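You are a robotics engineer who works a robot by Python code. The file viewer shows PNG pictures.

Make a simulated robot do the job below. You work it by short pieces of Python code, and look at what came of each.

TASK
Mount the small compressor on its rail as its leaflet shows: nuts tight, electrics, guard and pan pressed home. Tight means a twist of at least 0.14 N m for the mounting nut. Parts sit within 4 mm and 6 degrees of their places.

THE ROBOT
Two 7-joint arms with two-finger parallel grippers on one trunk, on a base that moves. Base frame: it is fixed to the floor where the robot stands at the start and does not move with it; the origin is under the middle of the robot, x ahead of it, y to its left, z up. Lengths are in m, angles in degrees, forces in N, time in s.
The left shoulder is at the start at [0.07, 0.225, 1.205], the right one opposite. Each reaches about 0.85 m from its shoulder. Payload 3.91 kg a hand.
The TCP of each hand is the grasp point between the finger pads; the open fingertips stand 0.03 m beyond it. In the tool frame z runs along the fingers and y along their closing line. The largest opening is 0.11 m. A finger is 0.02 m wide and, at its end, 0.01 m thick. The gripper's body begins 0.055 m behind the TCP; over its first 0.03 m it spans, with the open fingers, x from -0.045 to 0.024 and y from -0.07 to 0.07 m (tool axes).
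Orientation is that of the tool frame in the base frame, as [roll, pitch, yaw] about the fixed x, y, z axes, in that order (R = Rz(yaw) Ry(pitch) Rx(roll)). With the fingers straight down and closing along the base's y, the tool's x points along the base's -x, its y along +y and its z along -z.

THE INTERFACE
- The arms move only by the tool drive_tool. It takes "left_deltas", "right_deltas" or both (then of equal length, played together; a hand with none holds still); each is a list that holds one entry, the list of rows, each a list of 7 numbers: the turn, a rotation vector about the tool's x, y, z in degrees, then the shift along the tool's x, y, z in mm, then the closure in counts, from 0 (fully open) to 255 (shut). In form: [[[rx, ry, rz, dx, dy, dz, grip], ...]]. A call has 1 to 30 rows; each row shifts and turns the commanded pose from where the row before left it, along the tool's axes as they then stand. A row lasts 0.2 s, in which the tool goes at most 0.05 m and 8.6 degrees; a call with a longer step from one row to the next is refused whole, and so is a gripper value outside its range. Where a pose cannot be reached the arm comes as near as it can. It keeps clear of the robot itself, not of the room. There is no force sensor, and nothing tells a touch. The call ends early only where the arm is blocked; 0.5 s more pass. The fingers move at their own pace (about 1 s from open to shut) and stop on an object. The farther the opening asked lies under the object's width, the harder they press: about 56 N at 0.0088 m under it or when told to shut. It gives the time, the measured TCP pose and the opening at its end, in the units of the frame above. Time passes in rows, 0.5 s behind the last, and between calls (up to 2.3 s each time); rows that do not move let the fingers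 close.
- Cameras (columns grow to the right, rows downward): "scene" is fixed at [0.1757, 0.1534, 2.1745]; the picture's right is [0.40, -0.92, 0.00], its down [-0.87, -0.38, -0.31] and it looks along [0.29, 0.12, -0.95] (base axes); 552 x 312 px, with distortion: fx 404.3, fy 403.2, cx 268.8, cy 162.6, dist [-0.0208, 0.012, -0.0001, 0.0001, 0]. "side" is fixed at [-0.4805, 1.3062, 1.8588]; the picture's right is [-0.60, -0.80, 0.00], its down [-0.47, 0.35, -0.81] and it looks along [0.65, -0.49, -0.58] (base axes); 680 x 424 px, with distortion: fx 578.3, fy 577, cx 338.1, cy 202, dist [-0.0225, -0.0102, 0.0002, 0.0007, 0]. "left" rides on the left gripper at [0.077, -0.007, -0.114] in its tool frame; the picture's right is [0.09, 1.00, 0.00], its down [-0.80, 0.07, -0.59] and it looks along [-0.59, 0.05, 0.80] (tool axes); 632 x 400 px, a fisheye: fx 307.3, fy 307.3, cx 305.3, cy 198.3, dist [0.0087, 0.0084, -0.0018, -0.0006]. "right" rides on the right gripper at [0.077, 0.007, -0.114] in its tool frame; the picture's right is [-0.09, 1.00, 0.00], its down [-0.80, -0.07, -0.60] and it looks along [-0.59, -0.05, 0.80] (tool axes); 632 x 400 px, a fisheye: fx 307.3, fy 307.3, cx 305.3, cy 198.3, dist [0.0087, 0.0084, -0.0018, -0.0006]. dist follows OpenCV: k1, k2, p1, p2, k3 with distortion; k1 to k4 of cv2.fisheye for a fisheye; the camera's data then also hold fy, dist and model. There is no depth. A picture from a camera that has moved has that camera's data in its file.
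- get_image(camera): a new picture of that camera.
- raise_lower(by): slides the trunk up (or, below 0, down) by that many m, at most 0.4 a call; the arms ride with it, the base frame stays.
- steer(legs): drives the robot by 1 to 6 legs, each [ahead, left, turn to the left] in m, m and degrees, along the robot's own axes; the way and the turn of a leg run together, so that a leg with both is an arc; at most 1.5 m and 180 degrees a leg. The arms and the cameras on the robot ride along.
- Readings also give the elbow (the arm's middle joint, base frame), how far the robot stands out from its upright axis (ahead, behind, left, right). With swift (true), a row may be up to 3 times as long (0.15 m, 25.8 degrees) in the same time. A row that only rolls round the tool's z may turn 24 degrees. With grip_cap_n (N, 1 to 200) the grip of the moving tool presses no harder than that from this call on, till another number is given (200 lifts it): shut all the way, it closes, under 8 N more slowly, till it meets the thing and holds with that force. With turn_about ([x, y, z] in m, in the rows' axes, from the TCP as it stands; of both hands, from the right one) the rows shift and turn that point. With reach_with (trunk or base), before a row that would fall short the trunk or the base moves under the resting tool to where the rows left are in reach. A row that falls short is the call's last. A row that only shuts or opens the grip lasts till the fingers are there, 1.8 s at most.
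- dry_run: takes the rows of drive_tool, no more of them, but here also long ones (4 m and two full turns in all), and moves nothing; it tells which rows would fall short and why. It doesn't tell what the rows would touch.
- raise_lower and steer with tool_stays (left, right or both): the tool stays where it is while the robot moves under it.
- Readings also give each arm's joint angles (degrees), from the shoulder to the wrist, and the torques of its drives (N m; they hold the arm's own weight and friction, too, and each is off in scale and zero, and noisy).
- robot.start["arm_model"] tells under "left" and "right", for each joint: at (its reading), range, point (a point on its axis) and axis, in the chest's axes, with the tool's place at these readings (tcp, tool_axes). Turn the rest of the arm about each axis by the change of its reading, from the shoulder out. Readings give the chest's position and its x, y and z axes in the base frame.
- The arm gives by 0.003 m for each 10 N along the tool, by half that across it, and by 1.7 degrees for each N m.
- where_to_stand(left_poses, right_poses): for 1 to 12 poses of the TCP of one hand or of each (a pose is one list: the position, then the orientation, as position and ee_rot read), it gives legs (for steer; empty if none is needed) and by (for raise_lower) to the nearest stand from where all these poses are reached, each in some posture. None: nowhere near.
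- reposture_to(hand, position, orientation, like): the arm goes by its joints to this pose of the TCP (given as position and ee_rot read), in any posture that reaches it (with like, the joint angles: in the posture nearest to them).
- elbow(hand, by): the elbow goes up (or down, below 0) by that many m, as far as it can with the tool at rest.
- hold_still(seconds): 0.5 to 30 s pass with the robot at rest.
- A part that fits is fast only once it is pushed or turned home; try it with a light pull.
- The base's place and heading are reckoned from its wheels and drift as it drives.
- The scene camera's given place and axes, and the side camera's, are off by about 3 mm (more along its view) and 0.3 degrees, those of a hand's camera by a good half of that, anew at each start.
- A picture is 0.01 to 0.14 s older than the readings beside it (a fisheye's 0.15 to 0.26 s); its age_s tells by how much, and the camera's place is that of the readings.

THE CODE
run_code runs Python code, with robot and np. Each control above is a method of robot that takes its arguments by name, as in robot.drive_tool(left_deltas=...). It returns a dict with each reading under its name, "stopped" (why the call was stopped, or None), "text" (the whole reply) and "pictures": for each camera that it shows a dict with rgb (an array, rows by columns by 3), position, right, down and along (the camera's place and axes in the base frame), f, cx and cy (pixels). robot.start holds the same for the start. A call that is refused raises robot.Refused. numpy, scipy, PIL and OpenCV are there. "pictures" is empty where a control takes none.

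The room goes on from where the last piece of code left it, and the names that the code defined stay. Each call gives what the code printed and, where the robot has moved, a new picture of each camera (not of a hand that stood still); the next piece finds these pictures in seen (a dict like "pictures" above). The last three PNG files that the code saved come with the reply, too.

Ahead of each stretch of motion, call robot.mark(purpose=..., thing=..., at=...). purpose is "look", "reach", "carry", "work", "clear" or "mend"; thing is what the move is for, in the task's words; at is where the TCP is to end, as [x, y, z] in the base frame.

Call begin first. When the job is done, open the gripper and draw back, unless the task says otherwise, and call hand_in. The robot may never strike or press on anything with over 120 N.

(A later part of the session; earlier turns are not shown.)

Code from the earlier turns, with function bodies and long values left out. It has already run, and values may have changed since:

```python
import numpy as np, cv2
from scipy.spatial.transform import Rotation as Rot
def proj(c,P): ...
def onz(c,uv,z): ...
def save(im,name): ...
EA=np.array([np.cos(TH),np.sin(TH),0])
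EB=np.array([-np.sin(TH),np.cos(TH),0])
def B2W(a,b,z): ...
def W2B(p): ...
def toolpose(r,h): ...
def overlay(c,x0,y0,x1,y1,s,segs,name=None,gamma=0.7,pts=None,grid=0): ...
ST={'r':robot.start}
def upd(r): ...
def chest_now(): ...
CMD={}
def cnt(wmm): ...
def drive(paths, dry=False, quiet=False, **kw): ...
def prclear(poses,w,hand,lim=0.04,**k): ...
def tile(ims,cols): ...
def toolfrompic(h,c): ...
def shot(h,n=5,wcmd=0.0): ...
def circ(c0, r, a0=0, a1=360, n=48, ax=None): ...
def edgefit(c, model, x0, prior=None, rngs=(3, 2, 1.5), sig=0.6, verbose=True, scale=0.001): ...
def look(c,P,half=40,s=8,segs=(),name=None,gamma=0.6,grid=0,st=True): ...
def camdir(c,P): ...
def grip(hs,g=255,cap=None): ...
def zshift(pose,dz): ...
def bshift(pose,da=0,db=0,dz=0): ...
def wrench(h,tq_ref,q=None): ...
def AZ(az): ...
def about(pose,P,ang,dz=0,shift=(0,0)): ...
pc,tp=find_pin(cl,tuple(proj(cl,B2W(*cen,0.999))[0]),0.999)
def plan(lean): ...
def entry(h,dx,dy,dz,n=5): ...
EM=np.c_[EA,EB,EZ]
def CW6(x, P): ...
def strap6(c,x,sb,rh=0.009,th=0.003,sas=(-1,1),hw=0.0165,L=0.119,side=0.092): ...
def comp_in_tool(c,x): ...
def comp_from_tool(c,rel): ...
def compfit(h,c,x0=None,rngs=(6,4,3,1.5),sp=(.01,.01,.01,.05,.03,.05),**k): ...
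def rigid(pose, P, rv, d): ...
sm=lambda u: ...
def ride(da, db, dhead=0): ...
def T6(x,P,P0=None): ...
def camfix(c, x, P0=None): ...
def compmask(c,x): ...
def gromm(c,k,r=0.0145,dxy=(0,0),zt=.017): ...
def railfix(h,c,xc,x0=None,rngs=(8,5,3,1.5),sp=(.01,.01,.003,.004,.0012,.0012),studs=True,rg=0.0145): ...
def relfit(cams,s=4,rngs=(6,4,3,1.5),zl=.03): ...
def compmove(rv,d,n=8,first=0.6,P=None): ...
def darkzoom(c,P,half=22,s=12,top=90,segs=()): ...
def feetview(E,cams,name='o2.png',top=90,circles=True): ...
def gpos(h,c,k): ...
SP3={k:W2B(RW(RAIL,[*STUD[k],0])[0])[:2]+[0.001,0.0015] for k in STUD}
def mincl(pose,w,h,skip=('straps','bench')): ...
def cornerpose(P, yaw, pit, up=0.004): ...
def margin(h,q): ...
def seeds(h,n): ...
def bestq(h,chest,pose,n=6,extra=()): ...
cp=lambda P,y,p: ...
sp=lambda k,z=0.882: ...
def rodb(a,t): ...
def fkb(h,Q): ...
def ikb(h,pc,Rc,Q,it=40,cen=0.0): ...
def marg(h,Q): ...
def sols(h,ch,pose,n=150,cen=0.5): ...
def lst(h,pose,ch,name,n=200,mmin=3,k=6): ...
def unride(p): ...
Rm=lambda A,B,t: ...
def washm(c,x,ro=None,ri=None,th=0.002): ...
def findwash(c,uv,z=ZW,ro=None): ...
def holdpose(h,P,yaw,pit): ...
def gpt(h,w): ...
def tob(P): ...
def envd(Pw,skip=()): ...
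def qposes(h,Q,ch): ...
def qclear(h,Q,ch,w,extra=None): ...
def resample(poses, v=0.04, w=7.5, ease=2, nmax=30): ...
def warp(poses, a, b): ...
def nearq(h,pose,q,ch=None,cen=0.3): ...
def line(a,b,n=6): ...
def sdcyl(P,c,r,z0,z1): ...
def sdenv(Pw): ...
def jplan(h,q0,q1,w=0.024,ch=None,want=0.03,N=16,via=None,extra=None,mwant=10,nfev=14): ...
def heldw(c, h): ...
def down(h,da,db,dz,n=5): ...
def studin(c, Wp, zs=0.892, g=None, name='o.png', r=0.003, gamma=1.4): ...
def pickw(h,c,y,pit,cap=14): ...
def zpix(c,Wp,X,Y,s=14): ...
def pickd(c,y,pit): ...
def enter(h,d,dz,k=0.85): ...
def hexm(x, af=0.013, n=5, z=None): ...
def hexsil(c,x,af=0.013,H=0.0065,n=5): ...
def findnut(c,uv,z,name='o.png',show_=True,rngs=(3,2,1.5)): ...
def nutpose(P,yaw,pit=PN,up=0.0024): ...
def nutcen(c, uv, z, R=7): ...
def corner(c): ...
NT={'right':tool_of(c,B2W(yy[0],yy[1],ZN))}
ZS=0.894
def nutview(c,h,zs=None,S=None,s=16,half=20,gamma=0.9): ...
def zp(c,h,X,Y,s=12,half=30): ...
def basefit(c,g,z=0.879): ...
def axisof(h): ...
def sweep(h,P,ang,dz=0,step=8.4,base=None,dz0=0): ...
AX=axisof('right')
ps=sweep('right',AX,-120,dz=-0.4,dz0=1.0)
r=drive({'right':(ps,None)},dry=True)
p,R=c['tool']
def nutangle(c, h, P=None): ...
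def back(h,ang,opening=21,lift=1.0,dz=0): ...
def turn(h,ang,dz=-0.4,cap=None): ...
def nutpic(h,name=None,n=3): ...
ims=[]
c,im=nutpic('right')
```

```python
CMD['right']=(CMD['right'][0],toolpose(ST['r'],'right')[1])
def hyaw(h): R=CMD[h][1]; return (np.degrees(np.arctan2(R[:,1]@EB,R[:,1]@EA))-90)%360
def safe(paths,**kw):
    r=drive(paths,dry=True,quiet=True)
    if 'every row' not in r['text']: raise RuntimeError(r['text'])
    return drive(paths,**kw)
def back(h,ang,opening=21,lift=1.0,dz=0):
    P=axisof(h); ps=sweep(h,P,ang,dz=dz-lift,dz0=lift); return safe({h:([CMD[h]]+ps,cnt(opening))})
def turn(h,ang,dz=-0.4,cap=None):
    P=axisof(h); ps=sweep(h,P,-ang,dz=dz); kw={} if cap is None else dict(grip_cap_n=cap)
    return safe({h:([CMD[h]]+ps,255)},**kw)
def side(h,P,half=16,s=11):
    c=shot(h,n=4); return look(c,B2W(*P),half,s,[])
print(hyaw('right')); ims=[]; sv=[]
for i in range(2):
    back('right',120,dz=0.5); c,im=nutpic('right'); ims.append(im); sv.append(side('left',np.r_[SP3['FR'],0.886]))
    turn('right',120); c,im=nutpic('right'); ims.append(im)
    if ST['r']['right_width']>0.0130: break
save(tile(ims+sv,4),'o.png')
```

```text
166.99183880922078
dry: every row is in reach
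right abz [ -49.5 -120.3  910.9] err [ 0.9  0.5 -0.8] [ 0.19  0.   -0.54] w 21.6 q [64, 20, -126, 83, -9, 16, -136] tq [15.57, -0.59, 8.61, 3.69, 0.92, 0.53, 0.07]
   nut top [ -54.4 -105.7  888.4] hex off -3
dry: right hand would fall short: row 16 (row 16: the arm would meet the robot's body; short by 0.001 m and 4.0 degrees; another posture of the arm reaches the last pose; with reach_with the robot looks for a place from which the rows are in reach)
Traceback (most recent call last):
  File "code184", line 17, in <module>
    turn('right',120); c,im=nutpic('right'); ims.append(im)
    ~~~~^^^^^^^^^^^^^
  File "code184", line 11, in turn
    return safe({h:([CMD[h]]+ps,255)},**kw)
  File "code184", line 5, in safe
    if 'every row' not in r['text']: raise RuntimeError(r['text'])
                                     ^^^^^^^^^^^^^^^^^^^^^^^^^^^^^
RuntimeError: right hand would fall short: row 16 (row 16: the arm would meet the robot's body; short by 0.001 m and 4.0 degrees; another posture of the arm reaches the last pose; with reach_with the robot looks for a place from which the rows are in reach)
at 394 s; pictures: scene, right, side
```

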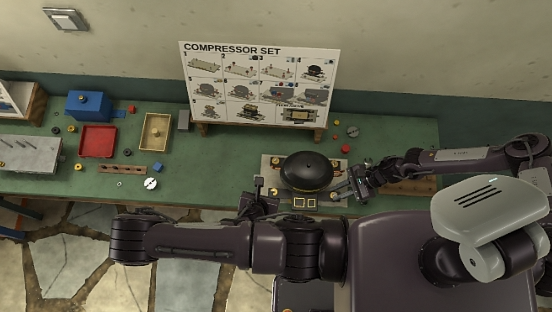

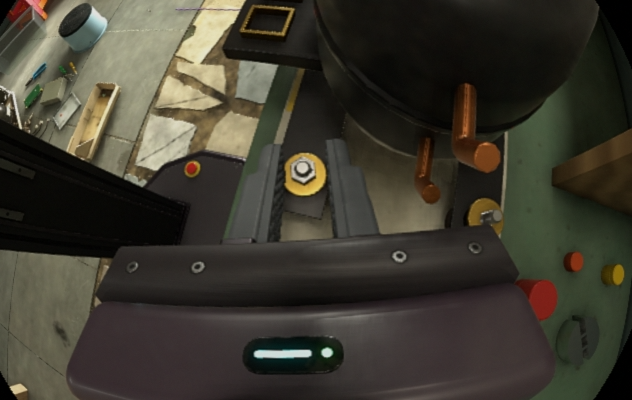

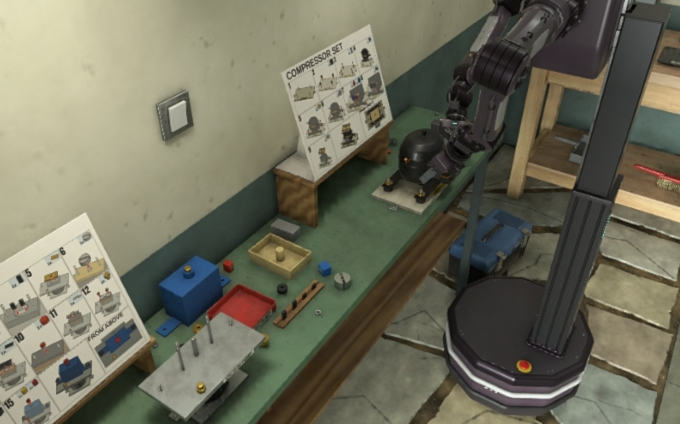

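```python
prclear([about(CMD['right'],axisof('right'),5,-1.5)],0.022,'right')
ims=[]; sv=[side('left',np.r_[SP3['FR'],0.886])]
turn('right',115); c,im=nutpic('right'); ims.append(im)
if ST['r']['right_width']<0.0130:
    back('right',120,dz=0.3); c,im=nutpic('right'); ims.append(im); sv.append(side('left',np.r_[SP3['FR'],0.886]))
    turn('right',120); c,im=nutpic('right'); ims.append(im)
save(tile(ims+sv,5),'o.png')
```

```text
clear right {'shell': (15, 'tip', 0), 'tubes': (3, 'body', 0), 'shelf': (37, 'tip', 0), 'straps': (12, 'tip', 0), 'plate': (32, 'tip', 0)}
dry: every row is in reach
right abz [ -73.  -103.8  910.8] err [-1.9 -0.4 -0.5] [ 0.13 -0.2   0.07] w 12.4 q [26, -6, -123, 67, 84, -78, -134] tq [9.28, -4.92, 6.12, 4.22, 1.06, 0.88, 0.1]
   nut top [ -57.2 -105.4  888. ] hex off 0
dry: every row is in reach
right abz [ -48.  -119.5  910.9] err [ 1.1  0.9 -0.7] [ 0.34  0.1  -0.4 ] w 21.2 q [66, 18, -127, 81, -11, 20, -138] tq [15.07, -0.34, 8.93, 3.9, 0.94, 0.41, 0.14]
   nut top [ -54.4 -105.5  888.5] hex off -12
dry: every row is in reach
right abz [ -72.9 -102.8  910.9] err [-1.9  0.7 -0.3] [-0.15 -0.2  -0.14] w 12.6 q [26, -6, -123, 67, 84, -79, -134] tq [9.48, -5.38, 6.26, 4.95, 0.81, 0.87, 0.12]
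   nut top [ -57.6 -105.4  888.2] hex off -0
at 407 s; pictures: scene, right, side, o.png
```

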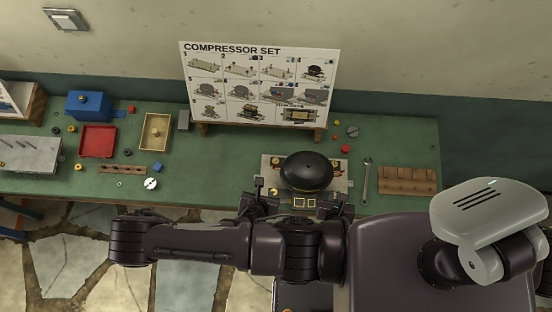

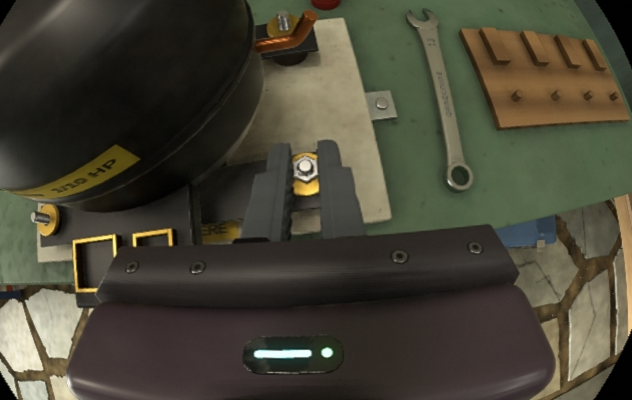

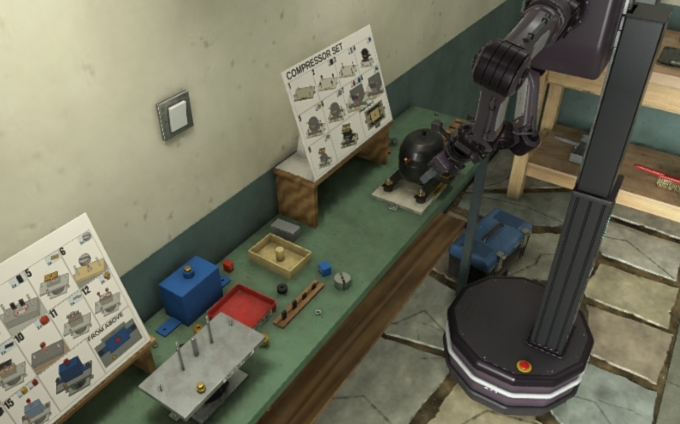

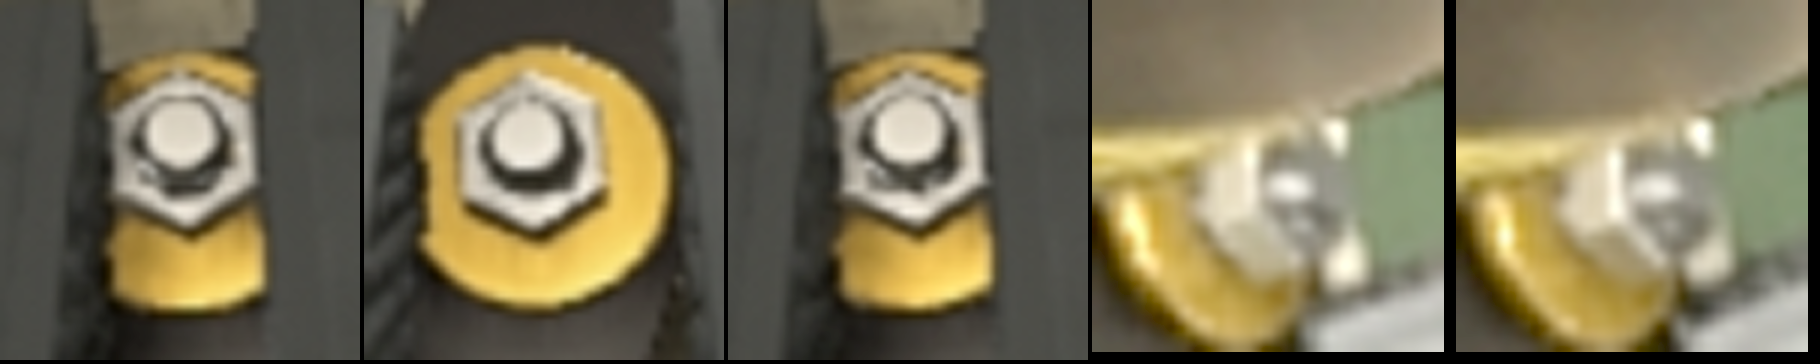

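```python
ims=[]; sv=[]
for i in range(3):
    back('right',116,dz=0.1); c,im=nutpic('right'); ims.append(im); sv.append(side('left',np.r_[SP3['FR'],0.886]))
    turn('right',116); c,im=nutpic('right'); ims.append(im)
    if ST['r']['right_width']>0.0131 or abs(nutangle(c,'right'))>7 or ST['r']['right_joint torques'][6]>0.25: break
save(tile(ims+sv,3),'o.png')
```

```text
dry: every row is in reach
right abz [ -47.9 -120.9  911. ] err [ 2.3 -0.2 -0.3] [ 0.12 -0.3  -0.47] w 21.2 q [64, 20, -126, 83, -10, 16, -137] tq [16.04, -0.68, 9.26, 3.77, 0.89, 0.48, 0.07]
   nut top [ -53.4 -105.9  888.2] hex off 1
dry: every row is in reach
right abz [ -72.9 -103.1  910.4] err [-1.9  0.3 -0.5] [-0.05  0.   -0.13] w 12.4 q [26, -6, -122, 67, 84, -78, -134] tq [10.01, -4.76, 6.65, 4.22, 0.87, 0.94, 0.09]
   nut top [ -57.4 -105.7  887.9] hex off -2
dry: every row is in reach
right abz [ -48.4 -120.7  909.6] err [ 1.7  0.  -1.4] [ 0.24  0.01 -0.67] w 21.4 q [64, 20, -126, 82, -10, 17, -137] tq [15.79, -0.75, 8.91, 4.04, 0.82, 0.56, 0.17]
   nut top [ -53.6 -105.7  886.9] hex off -2
dry: every row is in reach
right abz [ -72.7 -102.5  911.8] err [-1.6  1.   1.2] [ 0.24  0.   -0.4 ] w 12.4 q [25, -6, -121, 67, 84, -77, -135] tq [8.25, -5.01, 5.82, 4.15, 0.75, 0.95, 0.18]
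   nut top [ -57.1 -105.   888.9] hex off -1
dry: every row is in reach
right abz [ -48.3 -120.5  911.8] err [1.9 0.2 1.1] [ 0.3   0.   -0.27] w 20.9 q [65, 19, -128, 83, -8, 17, -135] tq [15.79, -0.64, 9.27, 3.31, 0.87, 0.41, 0.17]
   nut top [ -53.9 -105.6  888.4] hex off -1
dry: every row is in reach
right abz [ -71.8 -102.8  910.8] err [-0.7  0.7  0.5] [ 0.05  0.   -0.13] w 12.2 q [24, -6, -120, 67, 84, -76, -136] tq [6.86, -6.12, 5.1, 4.87, 0.41, 0.77, 0.06]
   nut top [ -56.4 -105.4  888.2] hex off 0
at 433 s; pictures: scene, side, o.png
```

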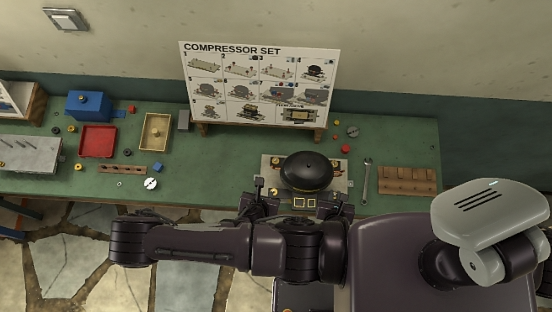

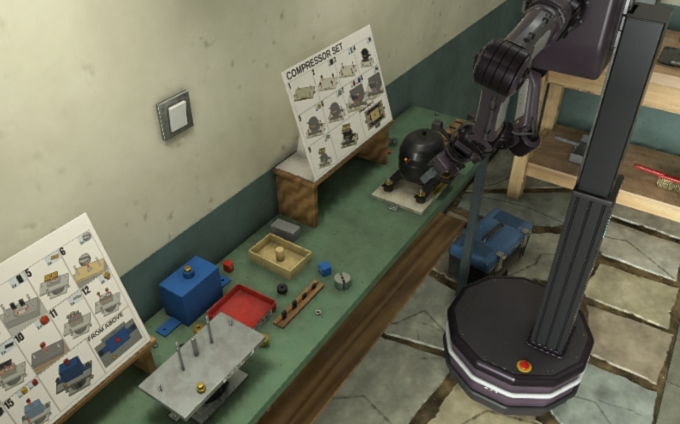

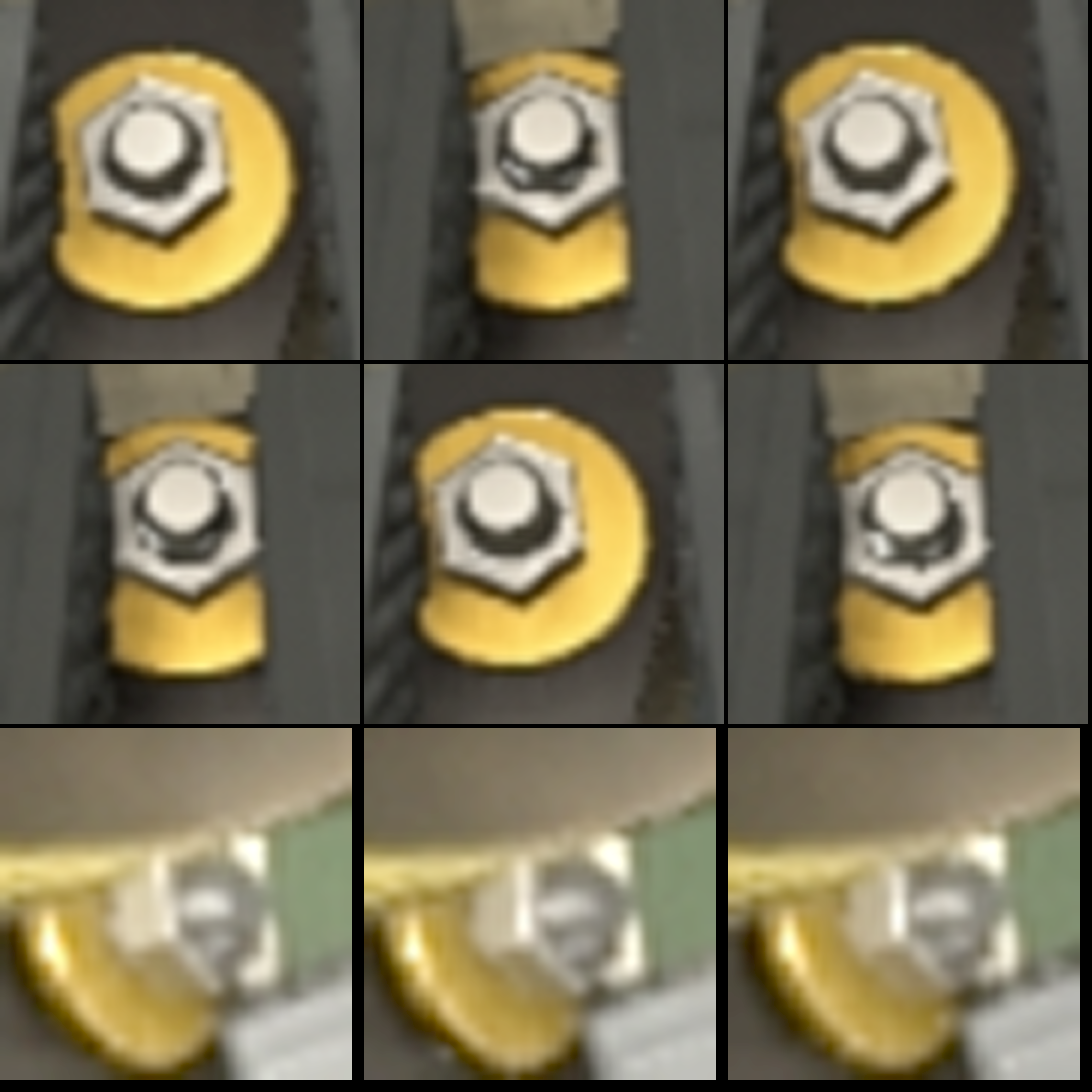

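```python
c=shot('right',n=10); cl=shot('left',n=10); p,R=c['tool']; P=p+R@NT['right']; z=W2B(P)[2]
ya=np.degrees(np.arctan2(R[:,1]@EB,R[:,1]@EA))
S=edgefit(c,lambda y:[circ(B2W(y[0],y[1],ZS),y[2],0,345,20)],np.r_[W2B(P)[:2],0.003],rngs=(2,1.2)); print('stud top',S*1000)
def hex4(y): 
    H=hexm([S[0],S[1],y[0],np.radians(ya)],y[1]); return [H[i] for i in(1,2,4,5)]
y=edgefit(c,hex4,[z,0.013],rngs=(2,1.2)); print('nut top z if coaxial',y*1000)
d=camdir(c,P); w=edgefit(c,lambda y:[circ(B2W(S[0],S[1],y[0]),y[1],d-25,d+25,10),circ(B2W(S[0],S[1],y[0]),y[1],d+160,d+200,10)],[0.879,0.0122],rngs=(2,1.2)); print('washer z if coaxial',w*1000)
Sg=[circ(B2W(S[0],S[1],ZS),0.003),circ(B2W(S[0],S[1],0.8795),0.012)]+[np.array([B2W(S[0],S[1],zz)+AZ(ya+30+60*i)*0.0075 for i in range(7)]) for zz in(y[0],y[0]-0.0065)]
save(np.vstack([np.hstack([look(c,P,28,10,[]),look(c,P,28,10,Sg)]),np.hstack([look(cl,P,20,14,[]),look(cl,P,20,14,Sg)])]),'o.png')
```

```text
fit rms px 0.2 used [20]
stud top [ -56.1146131  -105.50254624    2.84388032]
  fit rms px 0.17 used [5, 5, 5, 5]
nut top z if coaxial [888.14247906  12.21233009]
  fit rms px 0.22 used [9, 10]
washer z if coaxial [879.12726712  12.25005796]
at 433 s; pictures: o.png
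```

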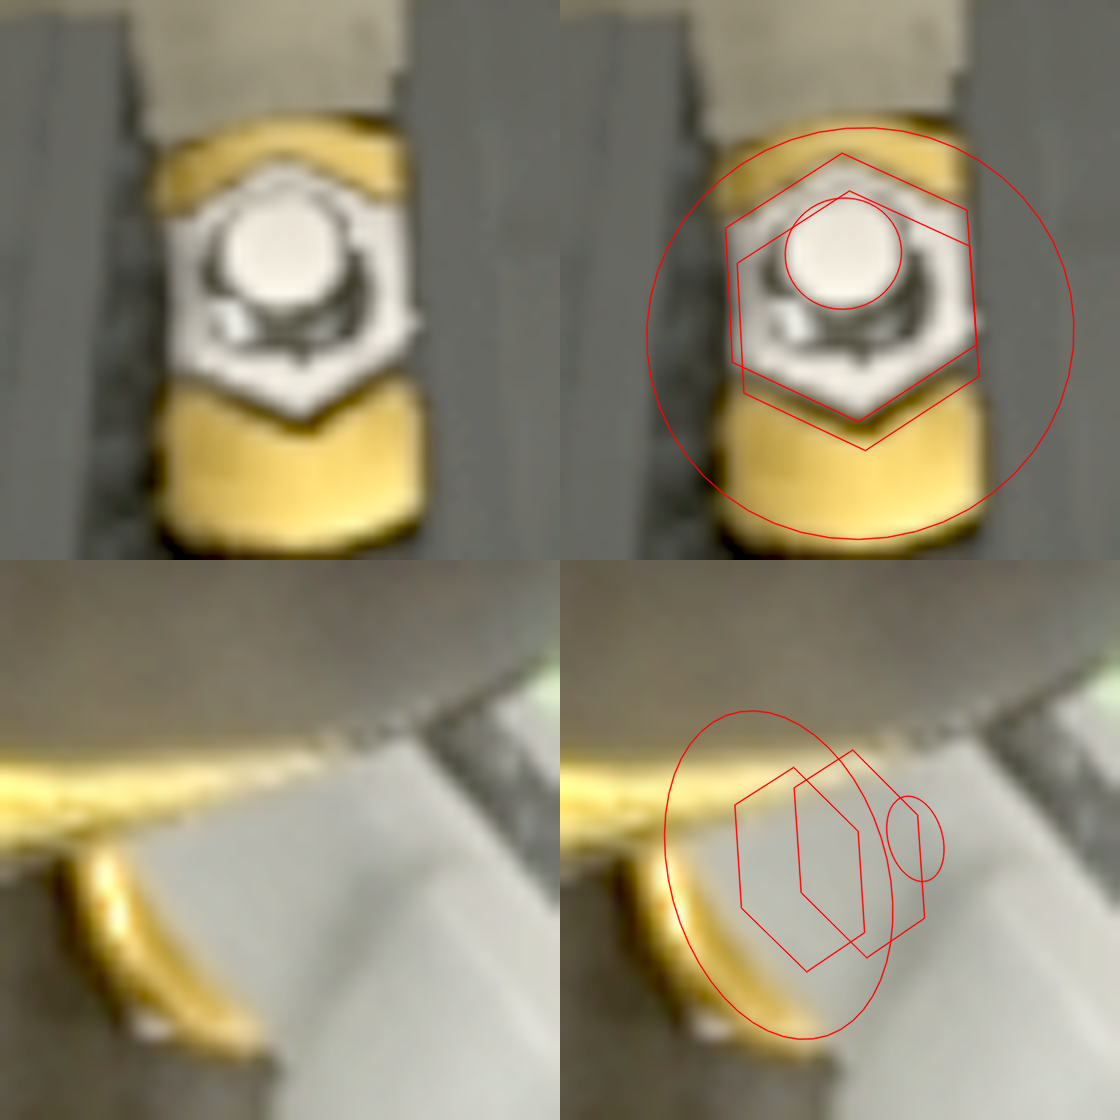

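```python
def nuth(c,h,zs=None):
    zs=ZS if zs is None else zs
    p,R=c['tool']; P=p+R@NT[h]; ya=np.degrees(np.arctan2(R[:,1]@EB,R[:,1]@EA))
    S=edgefit(c,lambda y:[circ(B2W(y[0],y[1],zs),y[2],0,345,20)],np.r_[W2B(P)[:2],0.003],rngs=(3,2,1.2),verbose=False)
    def hex4(y):
        H=hexm([S[0],S[1],y[0],np.radians(ya)+y[2]],y[1]); return [H[i] for i in(1,2,4,5)]
    y=edgefit(c,hex4,[W2B(P)[2],0.0125,0],rngs=(2,1.2),verbose=False); print('   stud',(S*1000).round(2),'sticks out %.1f mm, af %.1f, hex off %.0f'%((zs-y[0])*1000,y[1]*1000,np.degrees(y[2]))); return (zs-y[0])*1000
nuth(c,'right'); tq0=np.array(ST['r']['right_joint torques'])
robot.mark(purpose='work',thing='nut (front right): light pull check',at=CMD['right'][0].round(4).tolist())
drive({'right':([zshift(CMD['right'],z) for z in(2,4)],None)}); print(wrench('right',tq0).round(1))
c=shot('right',n=8); nuth(c,'right'); save(nutview(c,'right',half=28,s=12),'o.png')
```

```text
stud [ -56.11 -105.5     2.84] sticks out 5.9 mm, af 12.2, hex off 0
right abz [ -71.  -103.3  912.2] err [ 0.1  0.2 -2.1] [ 0.3  -0.5  -0.27] w 12.2 q [28, -6, -124, 68, 83, -80, -132] tq [11.33, -6.76, 7.7, 6.05, 1.28, 1.61, 0.09]
[ 0.3 -6.7 18.4]
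   stud [ -56.08 -105.5     2.89] sticks out 5.7 mm, af 12.3, hex off 1
nut top [ -56.27 -105.43  888.93]
at 433 s; pictures: scene, side, o.png
```

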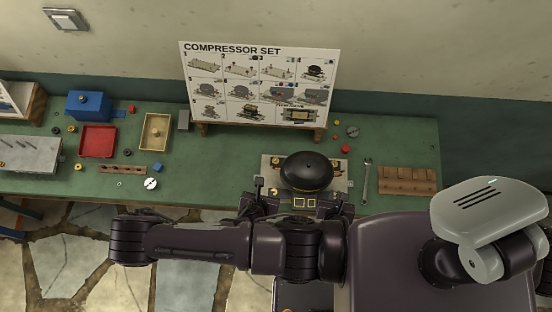

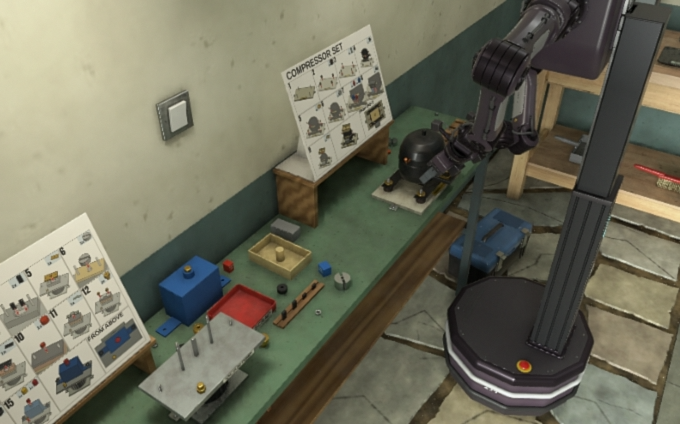

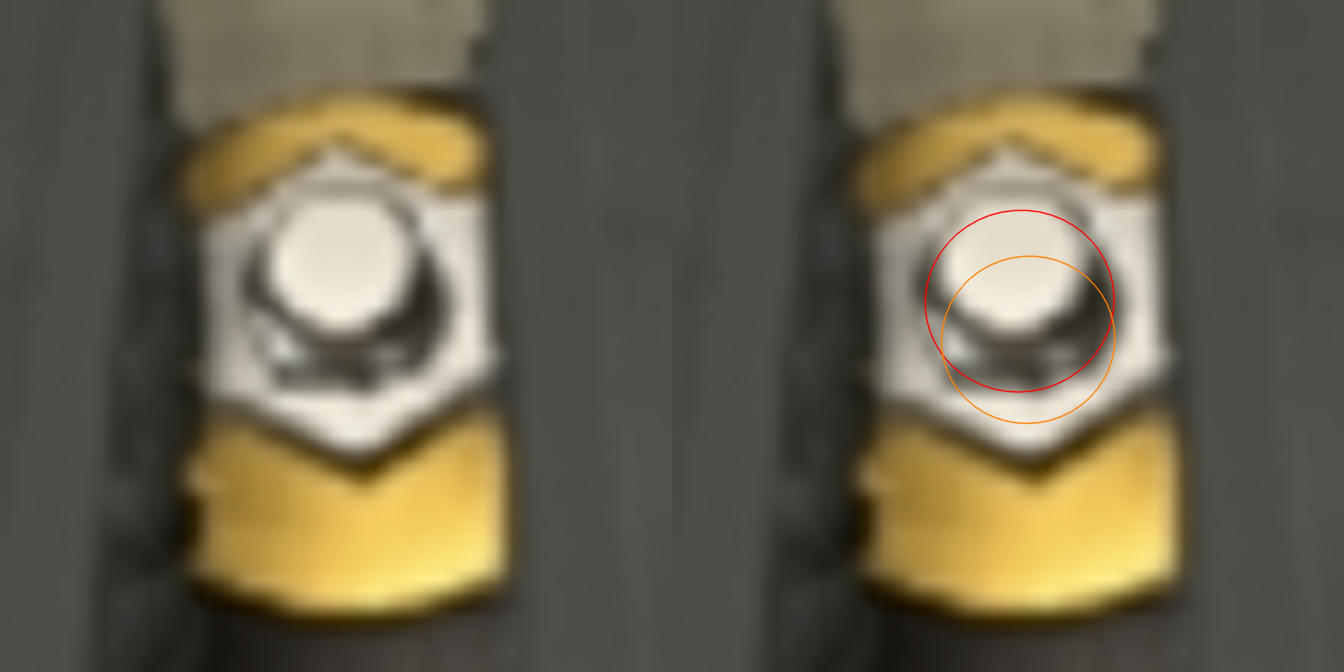

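```python
robot.mark(purpose='work',thing='nut (front right): turn it tight',at=zshift(CMD['right'],-6)[0].round(4).tolist())
drive({'right':([zshift(CMD['right'],-3.6)],None)})
ims=[]
for i in range(3):
    back('right',116,dz=0.1)
    turn('right',116,dz=-0.5); c,im=nutpic('right',n=8); ims.append(im); nuth(c,'right')
    if ST['r']['right_width']>0.0131 or abs(nutangle(c,'right'))>7 or ST['r']['right_joint torques'][6]>0.25: break
save(tile(ims,3),'o.png')
```

```text
right abz [ -71.1 -103.3  912.1] err [-0.   0.2  1.4] [ 0.13 -0.1   0.07] w 12.3 q [29, -6, -126, 68, 82, -82, -129] tq [8.29, -6.38, 4.98, 4.65, 0.35, 0.66, 0.03]
dry: every row is in reach
right abz [ -47.4 -121.2  911. ] err [ 2.7 -0.4  0.2] [ 0.22  0.   -0.47] w 21.3 q [65, 20, -127, 83, -9, 17, -136] tq [16.13, 0.0, 9.36, 3.58, 0.91, 0.54, 0.07]
dry: every row is in reach
right abz [ -70.8 -103.7  910.8] err [ 0.3 -0.2  0.5] [-0.05 -0.1  -0.13] w 12.1 q [24, -6, -121, 67, 84, -76, -135] tq [9.04, -6.59, 5.25, 4.12, 0.67, 1.0, 0.01]
   nut top [ -56.3 -106.1  888.3] hex off -1
   stud [ -55.92 -106.17    2.89] sticks out 6.4 mm, af 12.3, hex off -0
dry: every row is in reach
right abz [ -48.4 -120.7  911.4] err [1.7 0.  1. ] [ 0.22  0.   -0.2 ] w 20.9 q [65, 20, -127, 83, -9, 17, -136] tq [15.03, -0.74, 8.71, 3.77, 1.0, 0.4, 0.09]
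dry: every row is in reach
right abz [ -70.2 -102.9  909.8] err [ 0.8  0.5 -0.1] [-0.18  0.3  -0.2 ] w 12.5 q [24, -6, -121, 66, 85, -76, -136] tq [6.61, -6.86, 5.07, 6.09, 0.48, 0.95, 0.16]
   nut top [ -55.4 -105.5  887.4] hex off -0
   stud [ -56.35 -105.43    2.88] sticks out 6.4 mm, af 12.0, hex off 0
dry: every row is in reach
right abz [ -47.8 -119.   912.3] err [2.3 1.7 2.3] [ 0.42  0.   -0.47] w 21.3 q [65, 20, -126, 83, -10, 17, -136] tq [15.42, -1.11, 9.14, 3.34, 0.91, 0.58, 0.09]
dry: every row is in reach
right abz [ -70.7 -102.9  910.9] err [0.3 0.6 1.4] [ 0.1   0.2  -0.27] w 12.0 q [25, -6, -121, 66, 84, -77, -135] tq [7.77, -6.52, 5.71, 5.8, 0.43, 1.24, 0.17]
   nut top [ -55.4 -105.4  888.2] hex off -1
   stud [ -55.81 -105.33    2.9 ] sticks out 7.6 mm, af 12.1, hex off 1
at 460 s; pictures: scene, side, o.png
```

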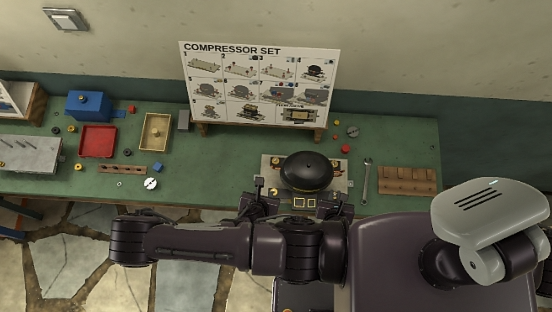

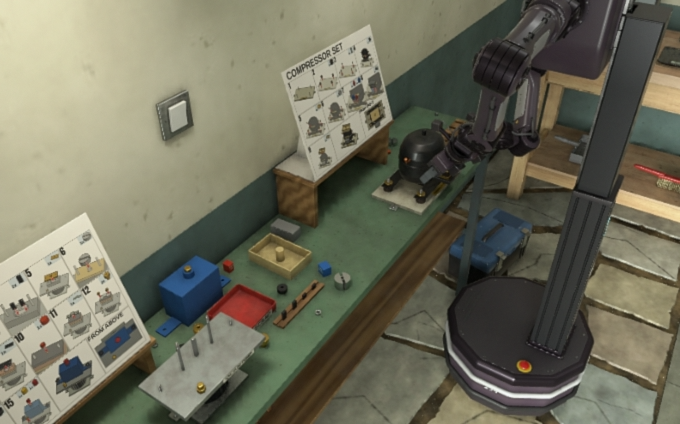

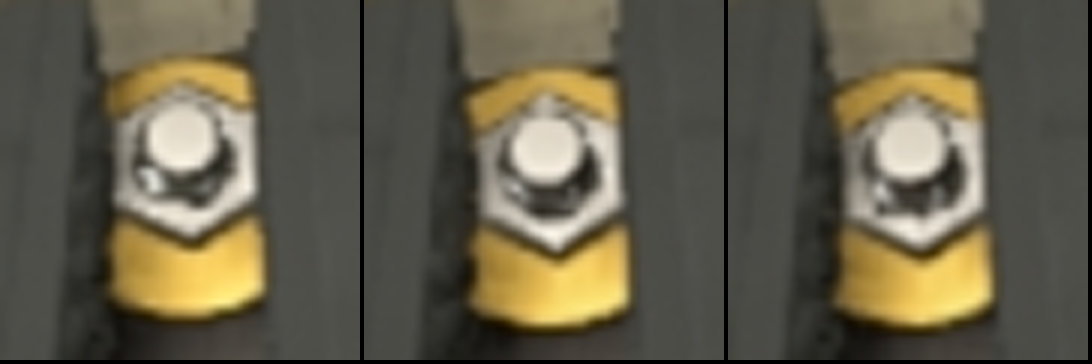

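```python
ims=[]
for i in range(3):
    back('right',116,dz=-2.0 if i==0 else 0.2,lift=0.6)
    turn('right',116,dz=-0.4); c,im=nutpic('right',n=8); ims.append(im); nuth(c,'right'); print('   corner',(corner(c)*1000).round(1))
    if ST['r']['right_width']>0.0131 or abs(nutangle(c,'right'))>7 or ST['r']['right_joint torques'][6]>0.25: break
save(tile(ims,3),'o.png')
```

```text
dry: every row is in reach
right abz [ -48.3 -119.   910.3] err [1.9 1.7 2.8] [ 0.14  0.1  -0.4 ] w 21.2 q [65, 19, -128, 82, -8, 17, -136] tq [16.76, -0.68, 9.58, 3.48, 1.16, 0.25, 0.1]
dry: every row is in reach
right abz [ -69.9 -103.3  910.1] err [1.1 0.2 3. ] [-0.1   0.1  -0.27] w 12.2 q [24, -6, -120, 66, 84, -75, -136] tq [7.56, -7.13, 5.85, 5.98, 0.24, 1.4, 0.17]
   nut top [ -54.9 -105.5  887.2] hex off -1
   stud [ -55.32 -105.44    2.93] sticks out 7.6 mm, af 12.3, hex off -1
   corner [ -55.4 -105.7  882.4]
dry: every row is in reach
right abz [ -47.7 -118.8  909.2] err [2.5 1.9 1.9] [ 0.4  -0.2  -0.27] w 21.5 q [64, 19, -126, 82, -10, 17, -136] tq [16.27, -1.04, 10.29, 2.66, 1.17, 0.23, 0.16]
dry: every row is in reach
right abz [ -69.7 -104.1  909. ] err [ 1.4 -0.6  2.1] [-0.56  0.   -0.4 ] w 12.5 q [23, -6, -119, 65, 84, -75, -136] tq [8.59, -8.72, 5.71, 6.31, 0.31, 1.68, 0.13]
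   nut top [ -54.8 -106.5  885.4] hex off -0
   stud [ -55.8  -106.44    2.94] sticks out 9.1 mm, af 11.8, hex off -0
   corner [ -55.3 -106.7  880.7]
dry: every row is in reach
right abz [ -47.6 -118.6  908.8] err [2.6 2.2 1.7] [ 0.27  0.   -0.34] w 21.6 q [64, 20, -125, 82, -10, 17, -137] tq [17.0, 0.13, 10.18, 2.71, 1.27, 0.4, 0.08]
dry: every row is in reach
right abz [ -69.7 -104.3  907.6] err [ 1.3 -0.8  0.9] [-0.06 -0.1  -0.4 ] w 13.4 q [23, -5, -118, 66, 83, -74, -136] tq [7.57, -8.52, 5.61, 6.6, 0.65, 1.31, 0.18]
   nut top [ -53.9 -106.5  884.7] hex off 7
   stud [ -55.76 -106.39    2.98] sticks out 10.0 mm, af 11.7, hex off 11
   corner [ -54.4 -106.6  879.9]
at 487 s; pictures: scene, right, side, o.png
```

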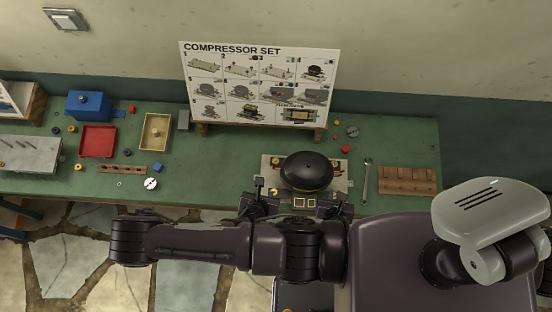

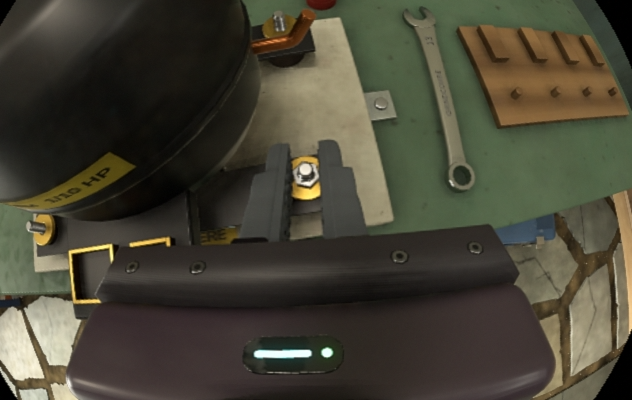

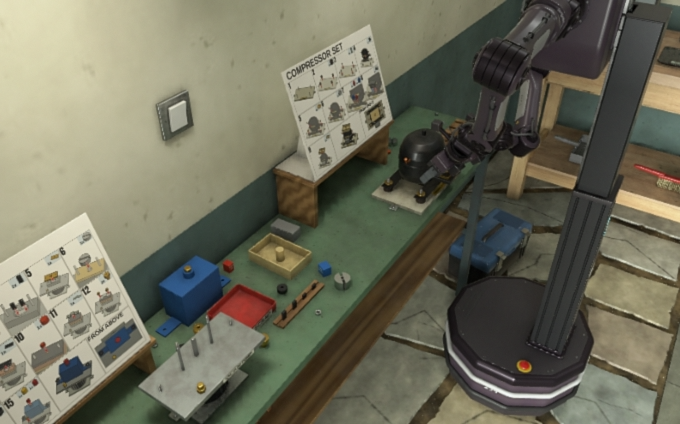

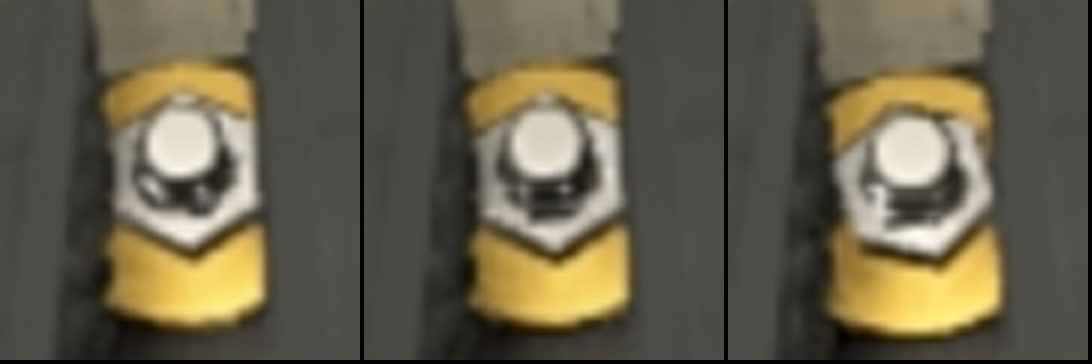

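```python
r=robot.get_image(camera='right'); print([k for k in r if k!='pictures'])
r=robot.dry_run(right_deltas=[[[0,0,0,0,0,0,255]]]); print([k for k in r if k!='pictures'])
back('right',71,dz=-0.6,lift=0.6)
def nutfull(c,h,zs=None,pro=9.5):
    zs=ZS if zs is None else zs
    p,R=c['tool']; P=p+R@NT[h]; ya=np.degrees(np.arctan2(R[:,1]@EB,R[:,1]@EA)); g=cv2.GaussianBlur(c['rgb'].astype(np.float32)[:,:,2],(0,0),0.7)
    # the stud's bright top inside its dark ring
    t=np.arange(0,360,20.); best=None; p0=B2W(*W2B(P)[:2],zs); q0=proj(c,p0); r1=proj(c,np.array([p0+AZ(k)*0.0022 for k in t]))-q0; r2=proj(c,np.array([p0+AZ(k)*0.0039 for k in t]))-q0
    for du in np.arange(-8,8.1,.5):
        for dv in np.arange(-8,8.1,.5):
            q=q0[0]+[du,dv]; a=(q+r1).astype(np.float32); b=(q+r2).astype(np.float32); va=cv2.remap(g,a[:,:1],a[:,1:],1); s=np.percentile(va,15)-cv2.remap(g,b[:,:1],b[:,1:],1).mean()
            if best is None or s>best[0]: best=(s,q)
    S=edgefit(c,lambda y:[circ(B2W(y[0],y[1],zs),y[2],0,345,20)],np.r_[W2B(onz(c,best[1],zs))[:2],0.003],rngs=(1.5,1.2),verbose=False)
    Pn=B2W(S[0],S[1],zs-pro/1000); a0=nutangle(c,h,Pn)
    m=lambda y:hexm([S[0],S[1],y[0],np.radians(ya)+y[2]],y[1]); closed=c['w']<0.016
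    y=edgefit(c,(lambda y:[m(y)[i] for i in(1,2,4,5)]) if closed else m,[zs-pro/1000,0.0125,np.radians(a0)],rngs=(2,1.2),verbose=False)
    k=corner(c); off=(np.r_[S[:2],y[0]]-k)*1000; az=(ya+np.degrees(y[2]))%60
    print('   stud',(S[:2]*1000).round(1),'out %.1f hex off %.1f (ring %.0f) flat az %.1f'%((zs-y[0])*1000,np.degrees(y[2]),a0,az),'nut top - corner',off.round(1))
    return dict(S=S[:2],out=(zs-y[0])*1000,hex=np.degrees(y[2]),off=off,az=az,im=np.hstack([look(c,Pn,30,6,[]),look(c,Pn,30,6,m(y)+[circ(B2W(S[0],S[1],zs),0.003)])]))
c=shot('right',n=8); f=nutfull(c,'right'); save(np.hstack([f['im'],side('left',np.r_[SP3['FR'],0.884],18,10)]),'o.png'); print(hyaw('right'))
```

```text
['stopped', 'text', 'taken']
['stopped', 'text', 'every row is in reach']
dry: every row is in reach
right abz [ -60.7 -117.9  907.4] err [1.6 1.9 1.3] [ 0.32 -0.2  -0.47] w 21.3 q [46, 29, -118, 96, 14, -23, -127] tq [10.47, 0.15, 7.66, 7.16, 1.1, 0.42, 0.13]
   stud [ -57.  -106.1] out 8.9 hex off 2.7 (ring 1) flat az 36.2 nut top - corner [-2.8 -1.7  5.3]
242.99183880922078
at 490 s; pictures: scene, right, side, o.png
```

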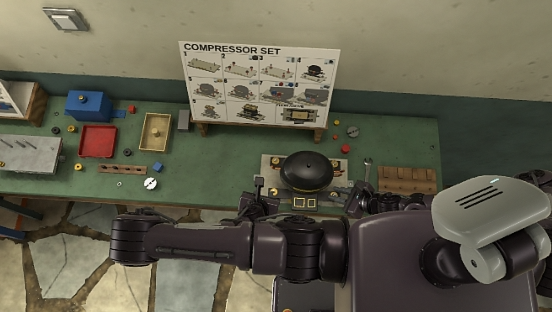

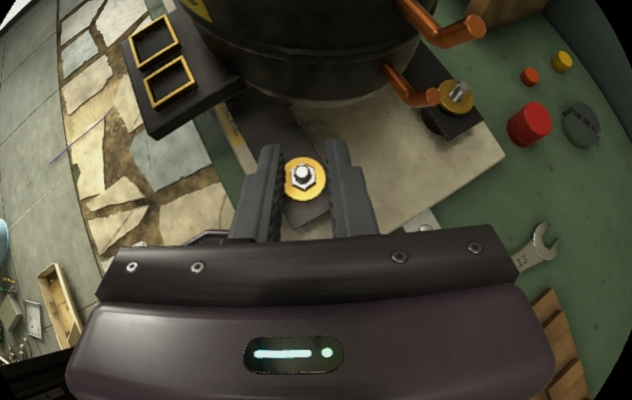

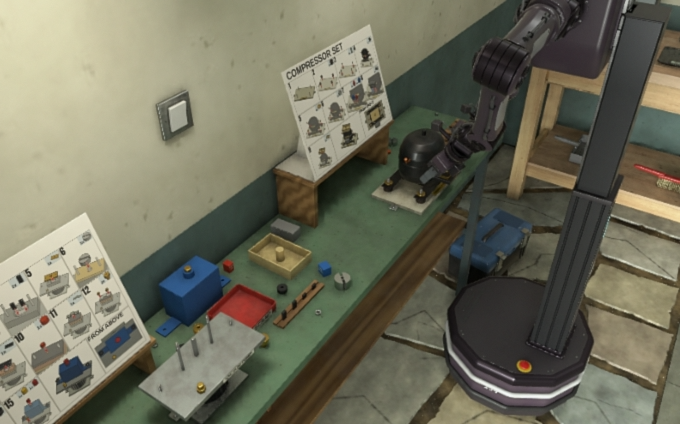

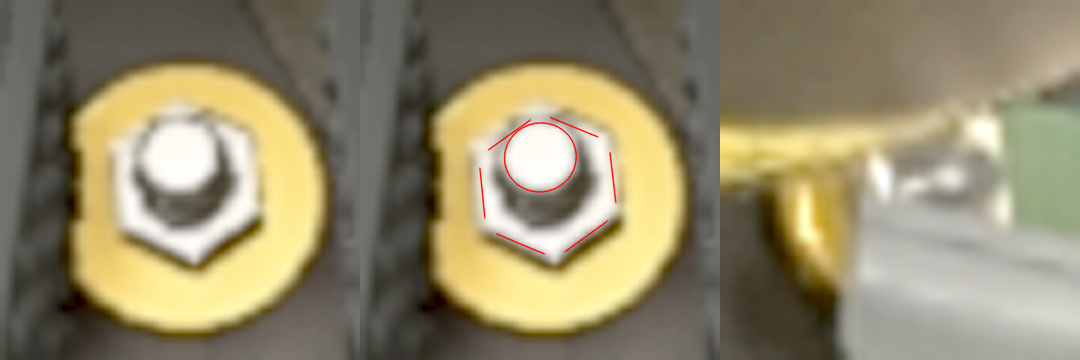

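```python
def tqs(h,n=4):
    return np.mean([ST['r'][h+'_joint torques']]+[upd(robot.hold_still(seconds=0.5))[h+'_joint torques'] for _ in range(n-1)],0)
def fullwrench(h,dt):
    # force at the nut and moment (bench axes) from a change of the drives' torques
    q=np.array([ST['r'][h+'_joint angles']]); p,R,P,A=fkb(h,q); pn=p[0]+R[0]@NT[h]; J=np.r_[np.cross(A[0],pn-P[0]).T,A[0].T]
    W=np.diag(1/np.array([1.2,1.2,.8,.8,.2,.2,.04])); reg=np.diag([0,0,0,3,3,0.])
    x=np.linalg.lstsq(np.r_[W@J.T,reg],np.r_[W@dt,np.zeros(6)],rcond=None)[0]; cR=chest_now()[1]; return (cR@x[:3])@EM,(cR@x[3:])@EM
a=bshift(CMD['right'],-2.5,-1.5,-0.5)
drive({'right':([a,a],[cnt(21),255])},grip_cap_n=40); t0=np.array(ST['r']['right_joint torques'])
ps=sweep('right',axisof('right'),-36,step=6); safe({'right':(ps,None)}); t1=np.array(ST['r']['right_joint torques']); print(np.round(fullwrench('right',t1-t0),2))
c=shot('right',n=8); f2=nutfull(c,'right'); save(f2['im'],'o.png'); print(hyaw('right'))
```

```text
right abz [ -62.8 -118.5  906.9] err [2.  2.9 1.3] [ 0.59  0.3  -0.53] w 12.1 q [46, 29, -118, 96, 14, -22, -128] tq [9.58, 0.49, 6.44, 6.0, 0.78, 0.17, 0.17]
dry: every row is in reach
right abz [ -70.  -113.1  907.8] err [1.9 1.3 2.2] [ 0.47  0.1  -0.6 ] w 13.6 q [30, 18, -116, 91, 48, -50, -132] tq [8.16, -2.29, 6.97, 7.59, 1.43, 0.61, 0.16]
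[[-2.96 -0.74  7.07]
 [-0.11 -0.15 -0.17]]
   stud [ -57.  -105.8] out 8.9 hex off 18.6 (ring 16) flat az 16.3 nut top - corner [0.  0.1 5.1]
206.99183880922075
at 493 s; pictures: scene, right, side, o.png
```

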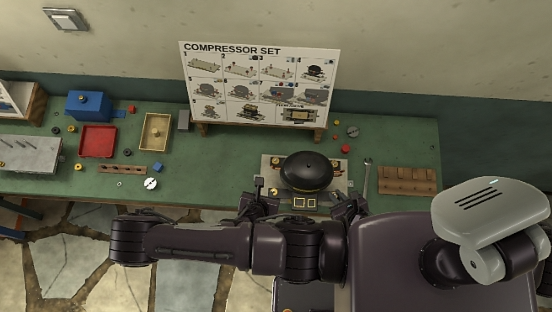

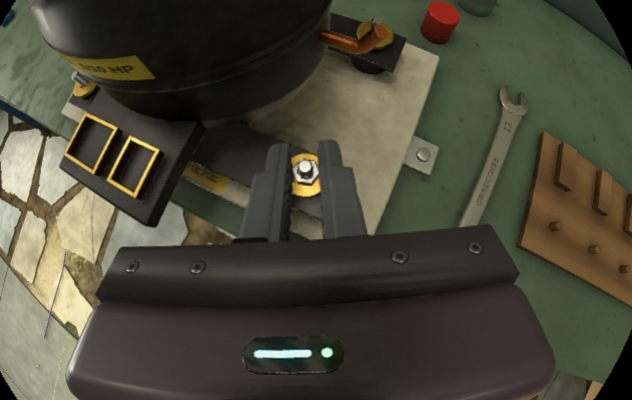

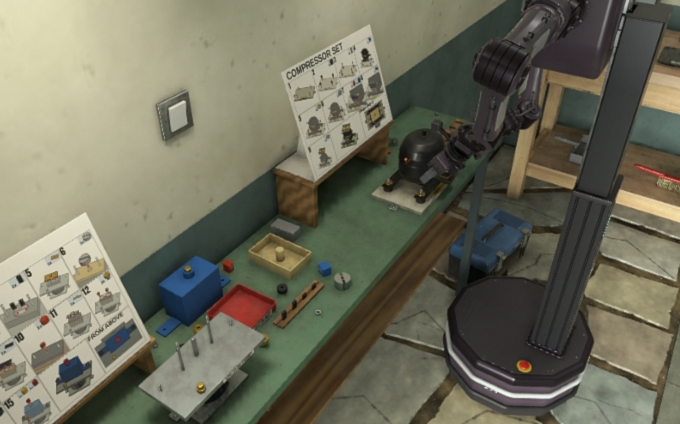

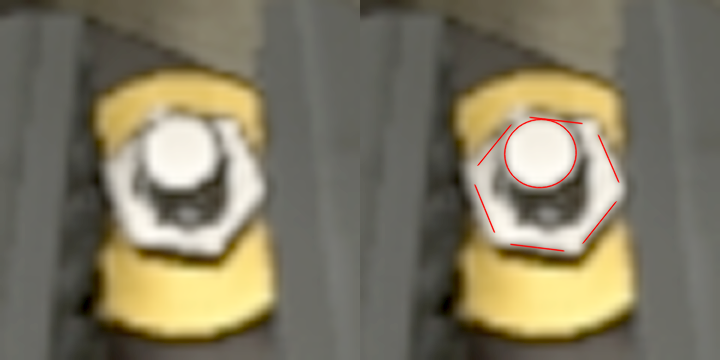

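```python
back('right',18,lift=0,dz=-0.5)
grip(['right'],255,cap=200); t0=tqs('right',2)
ps=sweep('right',axisof('right'),-14,step=5); safe({'right':(ps,None)}); e1=toolpose(ST['r'],'right')[1]; t1=tqs('right',3); print('J7',t0[6].round(3),t1[6].round(3),np.round(fullwrench('right',t1-t0),2))
c=shot('right',n=8); f3=nutfull(c,'right'); save(f3['im'],'o.png'); print(hyaw('right'),ST['r']['right_width'])
```

```text
dry: every row is in reach
right abz [ -66.7 -115.   907.6] err [2.2 3.4 2.5] [ 0.17  0.1  -0.6 ] w 21.5 q [38, 26, -117, 96, 30, -38, -129] tq [7.58, -0.65, 5.44, 6.89, 0.66, 0.22, 0.15]
right abz [ -66.7 -115.5  907.6] err [2.3 3.  2.5] [ 0.12  0.1  -0.47] w 11.9 q [38, 26, -117, 96, 30, -38, -128] tq [7.64, -0.98, 4.7, 6.78, 0.49, 0.3, 0.03]
dry: every row is in reach
right abz [ -68.5 -114.7  907.2] err [2.8 0.7 2.1] [ 0.49  0.21 -1.07] w 11.9 q [32, 20, -117, 92, 44, -47, -131] tq [5.88, -2.13, 4.04, 7.0, 0.44, 0.41, 0.24]
J7 0.06 0.183 [[-2.08  0.84  0.25]
 [-0.   -0.09 -0.23]]
   stud [ -55.1 -105.4] out 9.0 hex off 1.1 (ring -0) flat az 2.5 nut top - corner [-0.   0.2  5.6]
210.99183880922078 0.0119
at 499 s; pictures: scene, right, side, o.png
```

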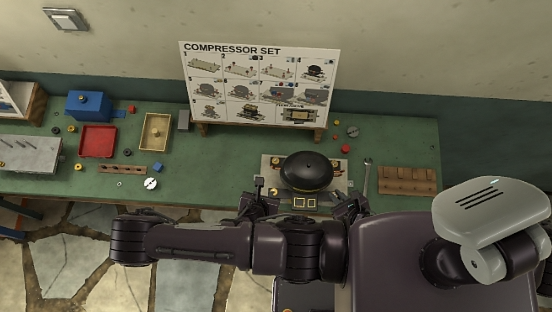

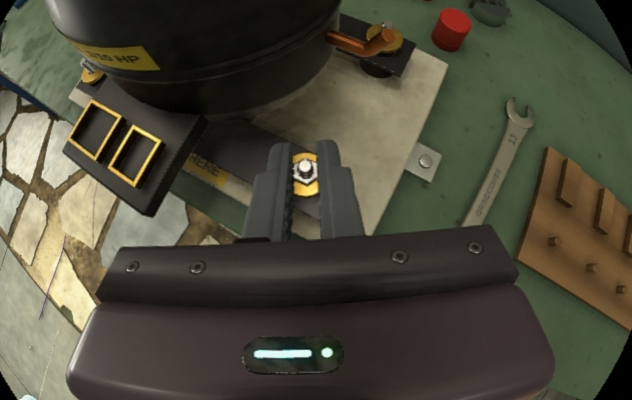

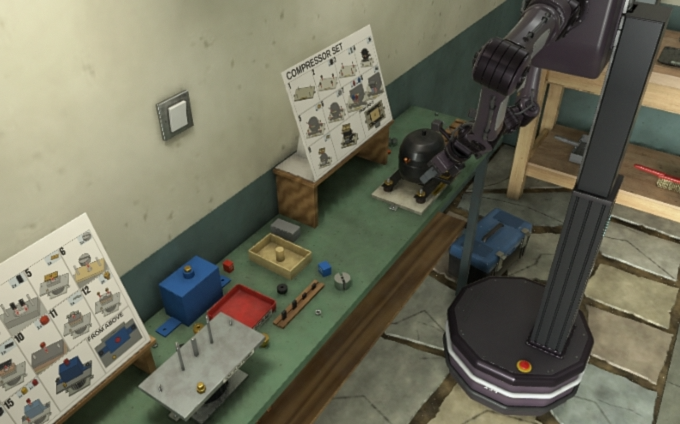

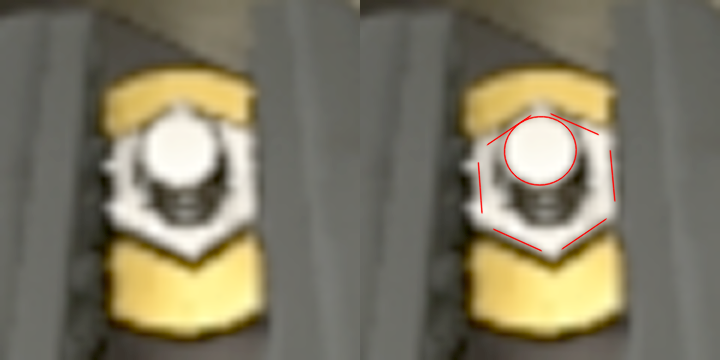

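```python
def verr(h):
    R=toolpose(ST['r'],h)[1]; return np.degrees(Rot.from_matrix(R@CMD[h][1].T).as_rotvec()[2])
ps=sweep('right',axisof('right'),-18,step=5); safe({'right':(ps,None)}); print('lag',verr('right')); t1=tqs('right',3); print('J7',t0[6].round(3),t1[6].round(3),'lag',verr('right'))
c=shot('right',n=8); f3=nutfull(c,'right'); save(f3['im'],'o.png'); print(hyaw('right'),ST['r']['right_width'])
```

```text
dry: every row is in reach
right abz [ -71.5 -109.1  906.6] err [1.8 1.7 1.5] [ 0.49  0.21 -0.8 ] w 11.9 q [26, 10, -117, 83, 63, -59, -134] tq [4.46, -4.91, 4.05, 7.75, 0.01, 0.49, 0.24]
lag 0.9032061037814061
J7 0.06 0.153 lag 0.6999998223056197
   stud [ -56.4 -105.5] out 9.5 hex off 1.3 (ring -0) flat az 45.0 nut top - corner [0.2 0.2 4.9]
192.99183880922078 0.0119
at 501 s; pictures: scene, right, side, o.png
```

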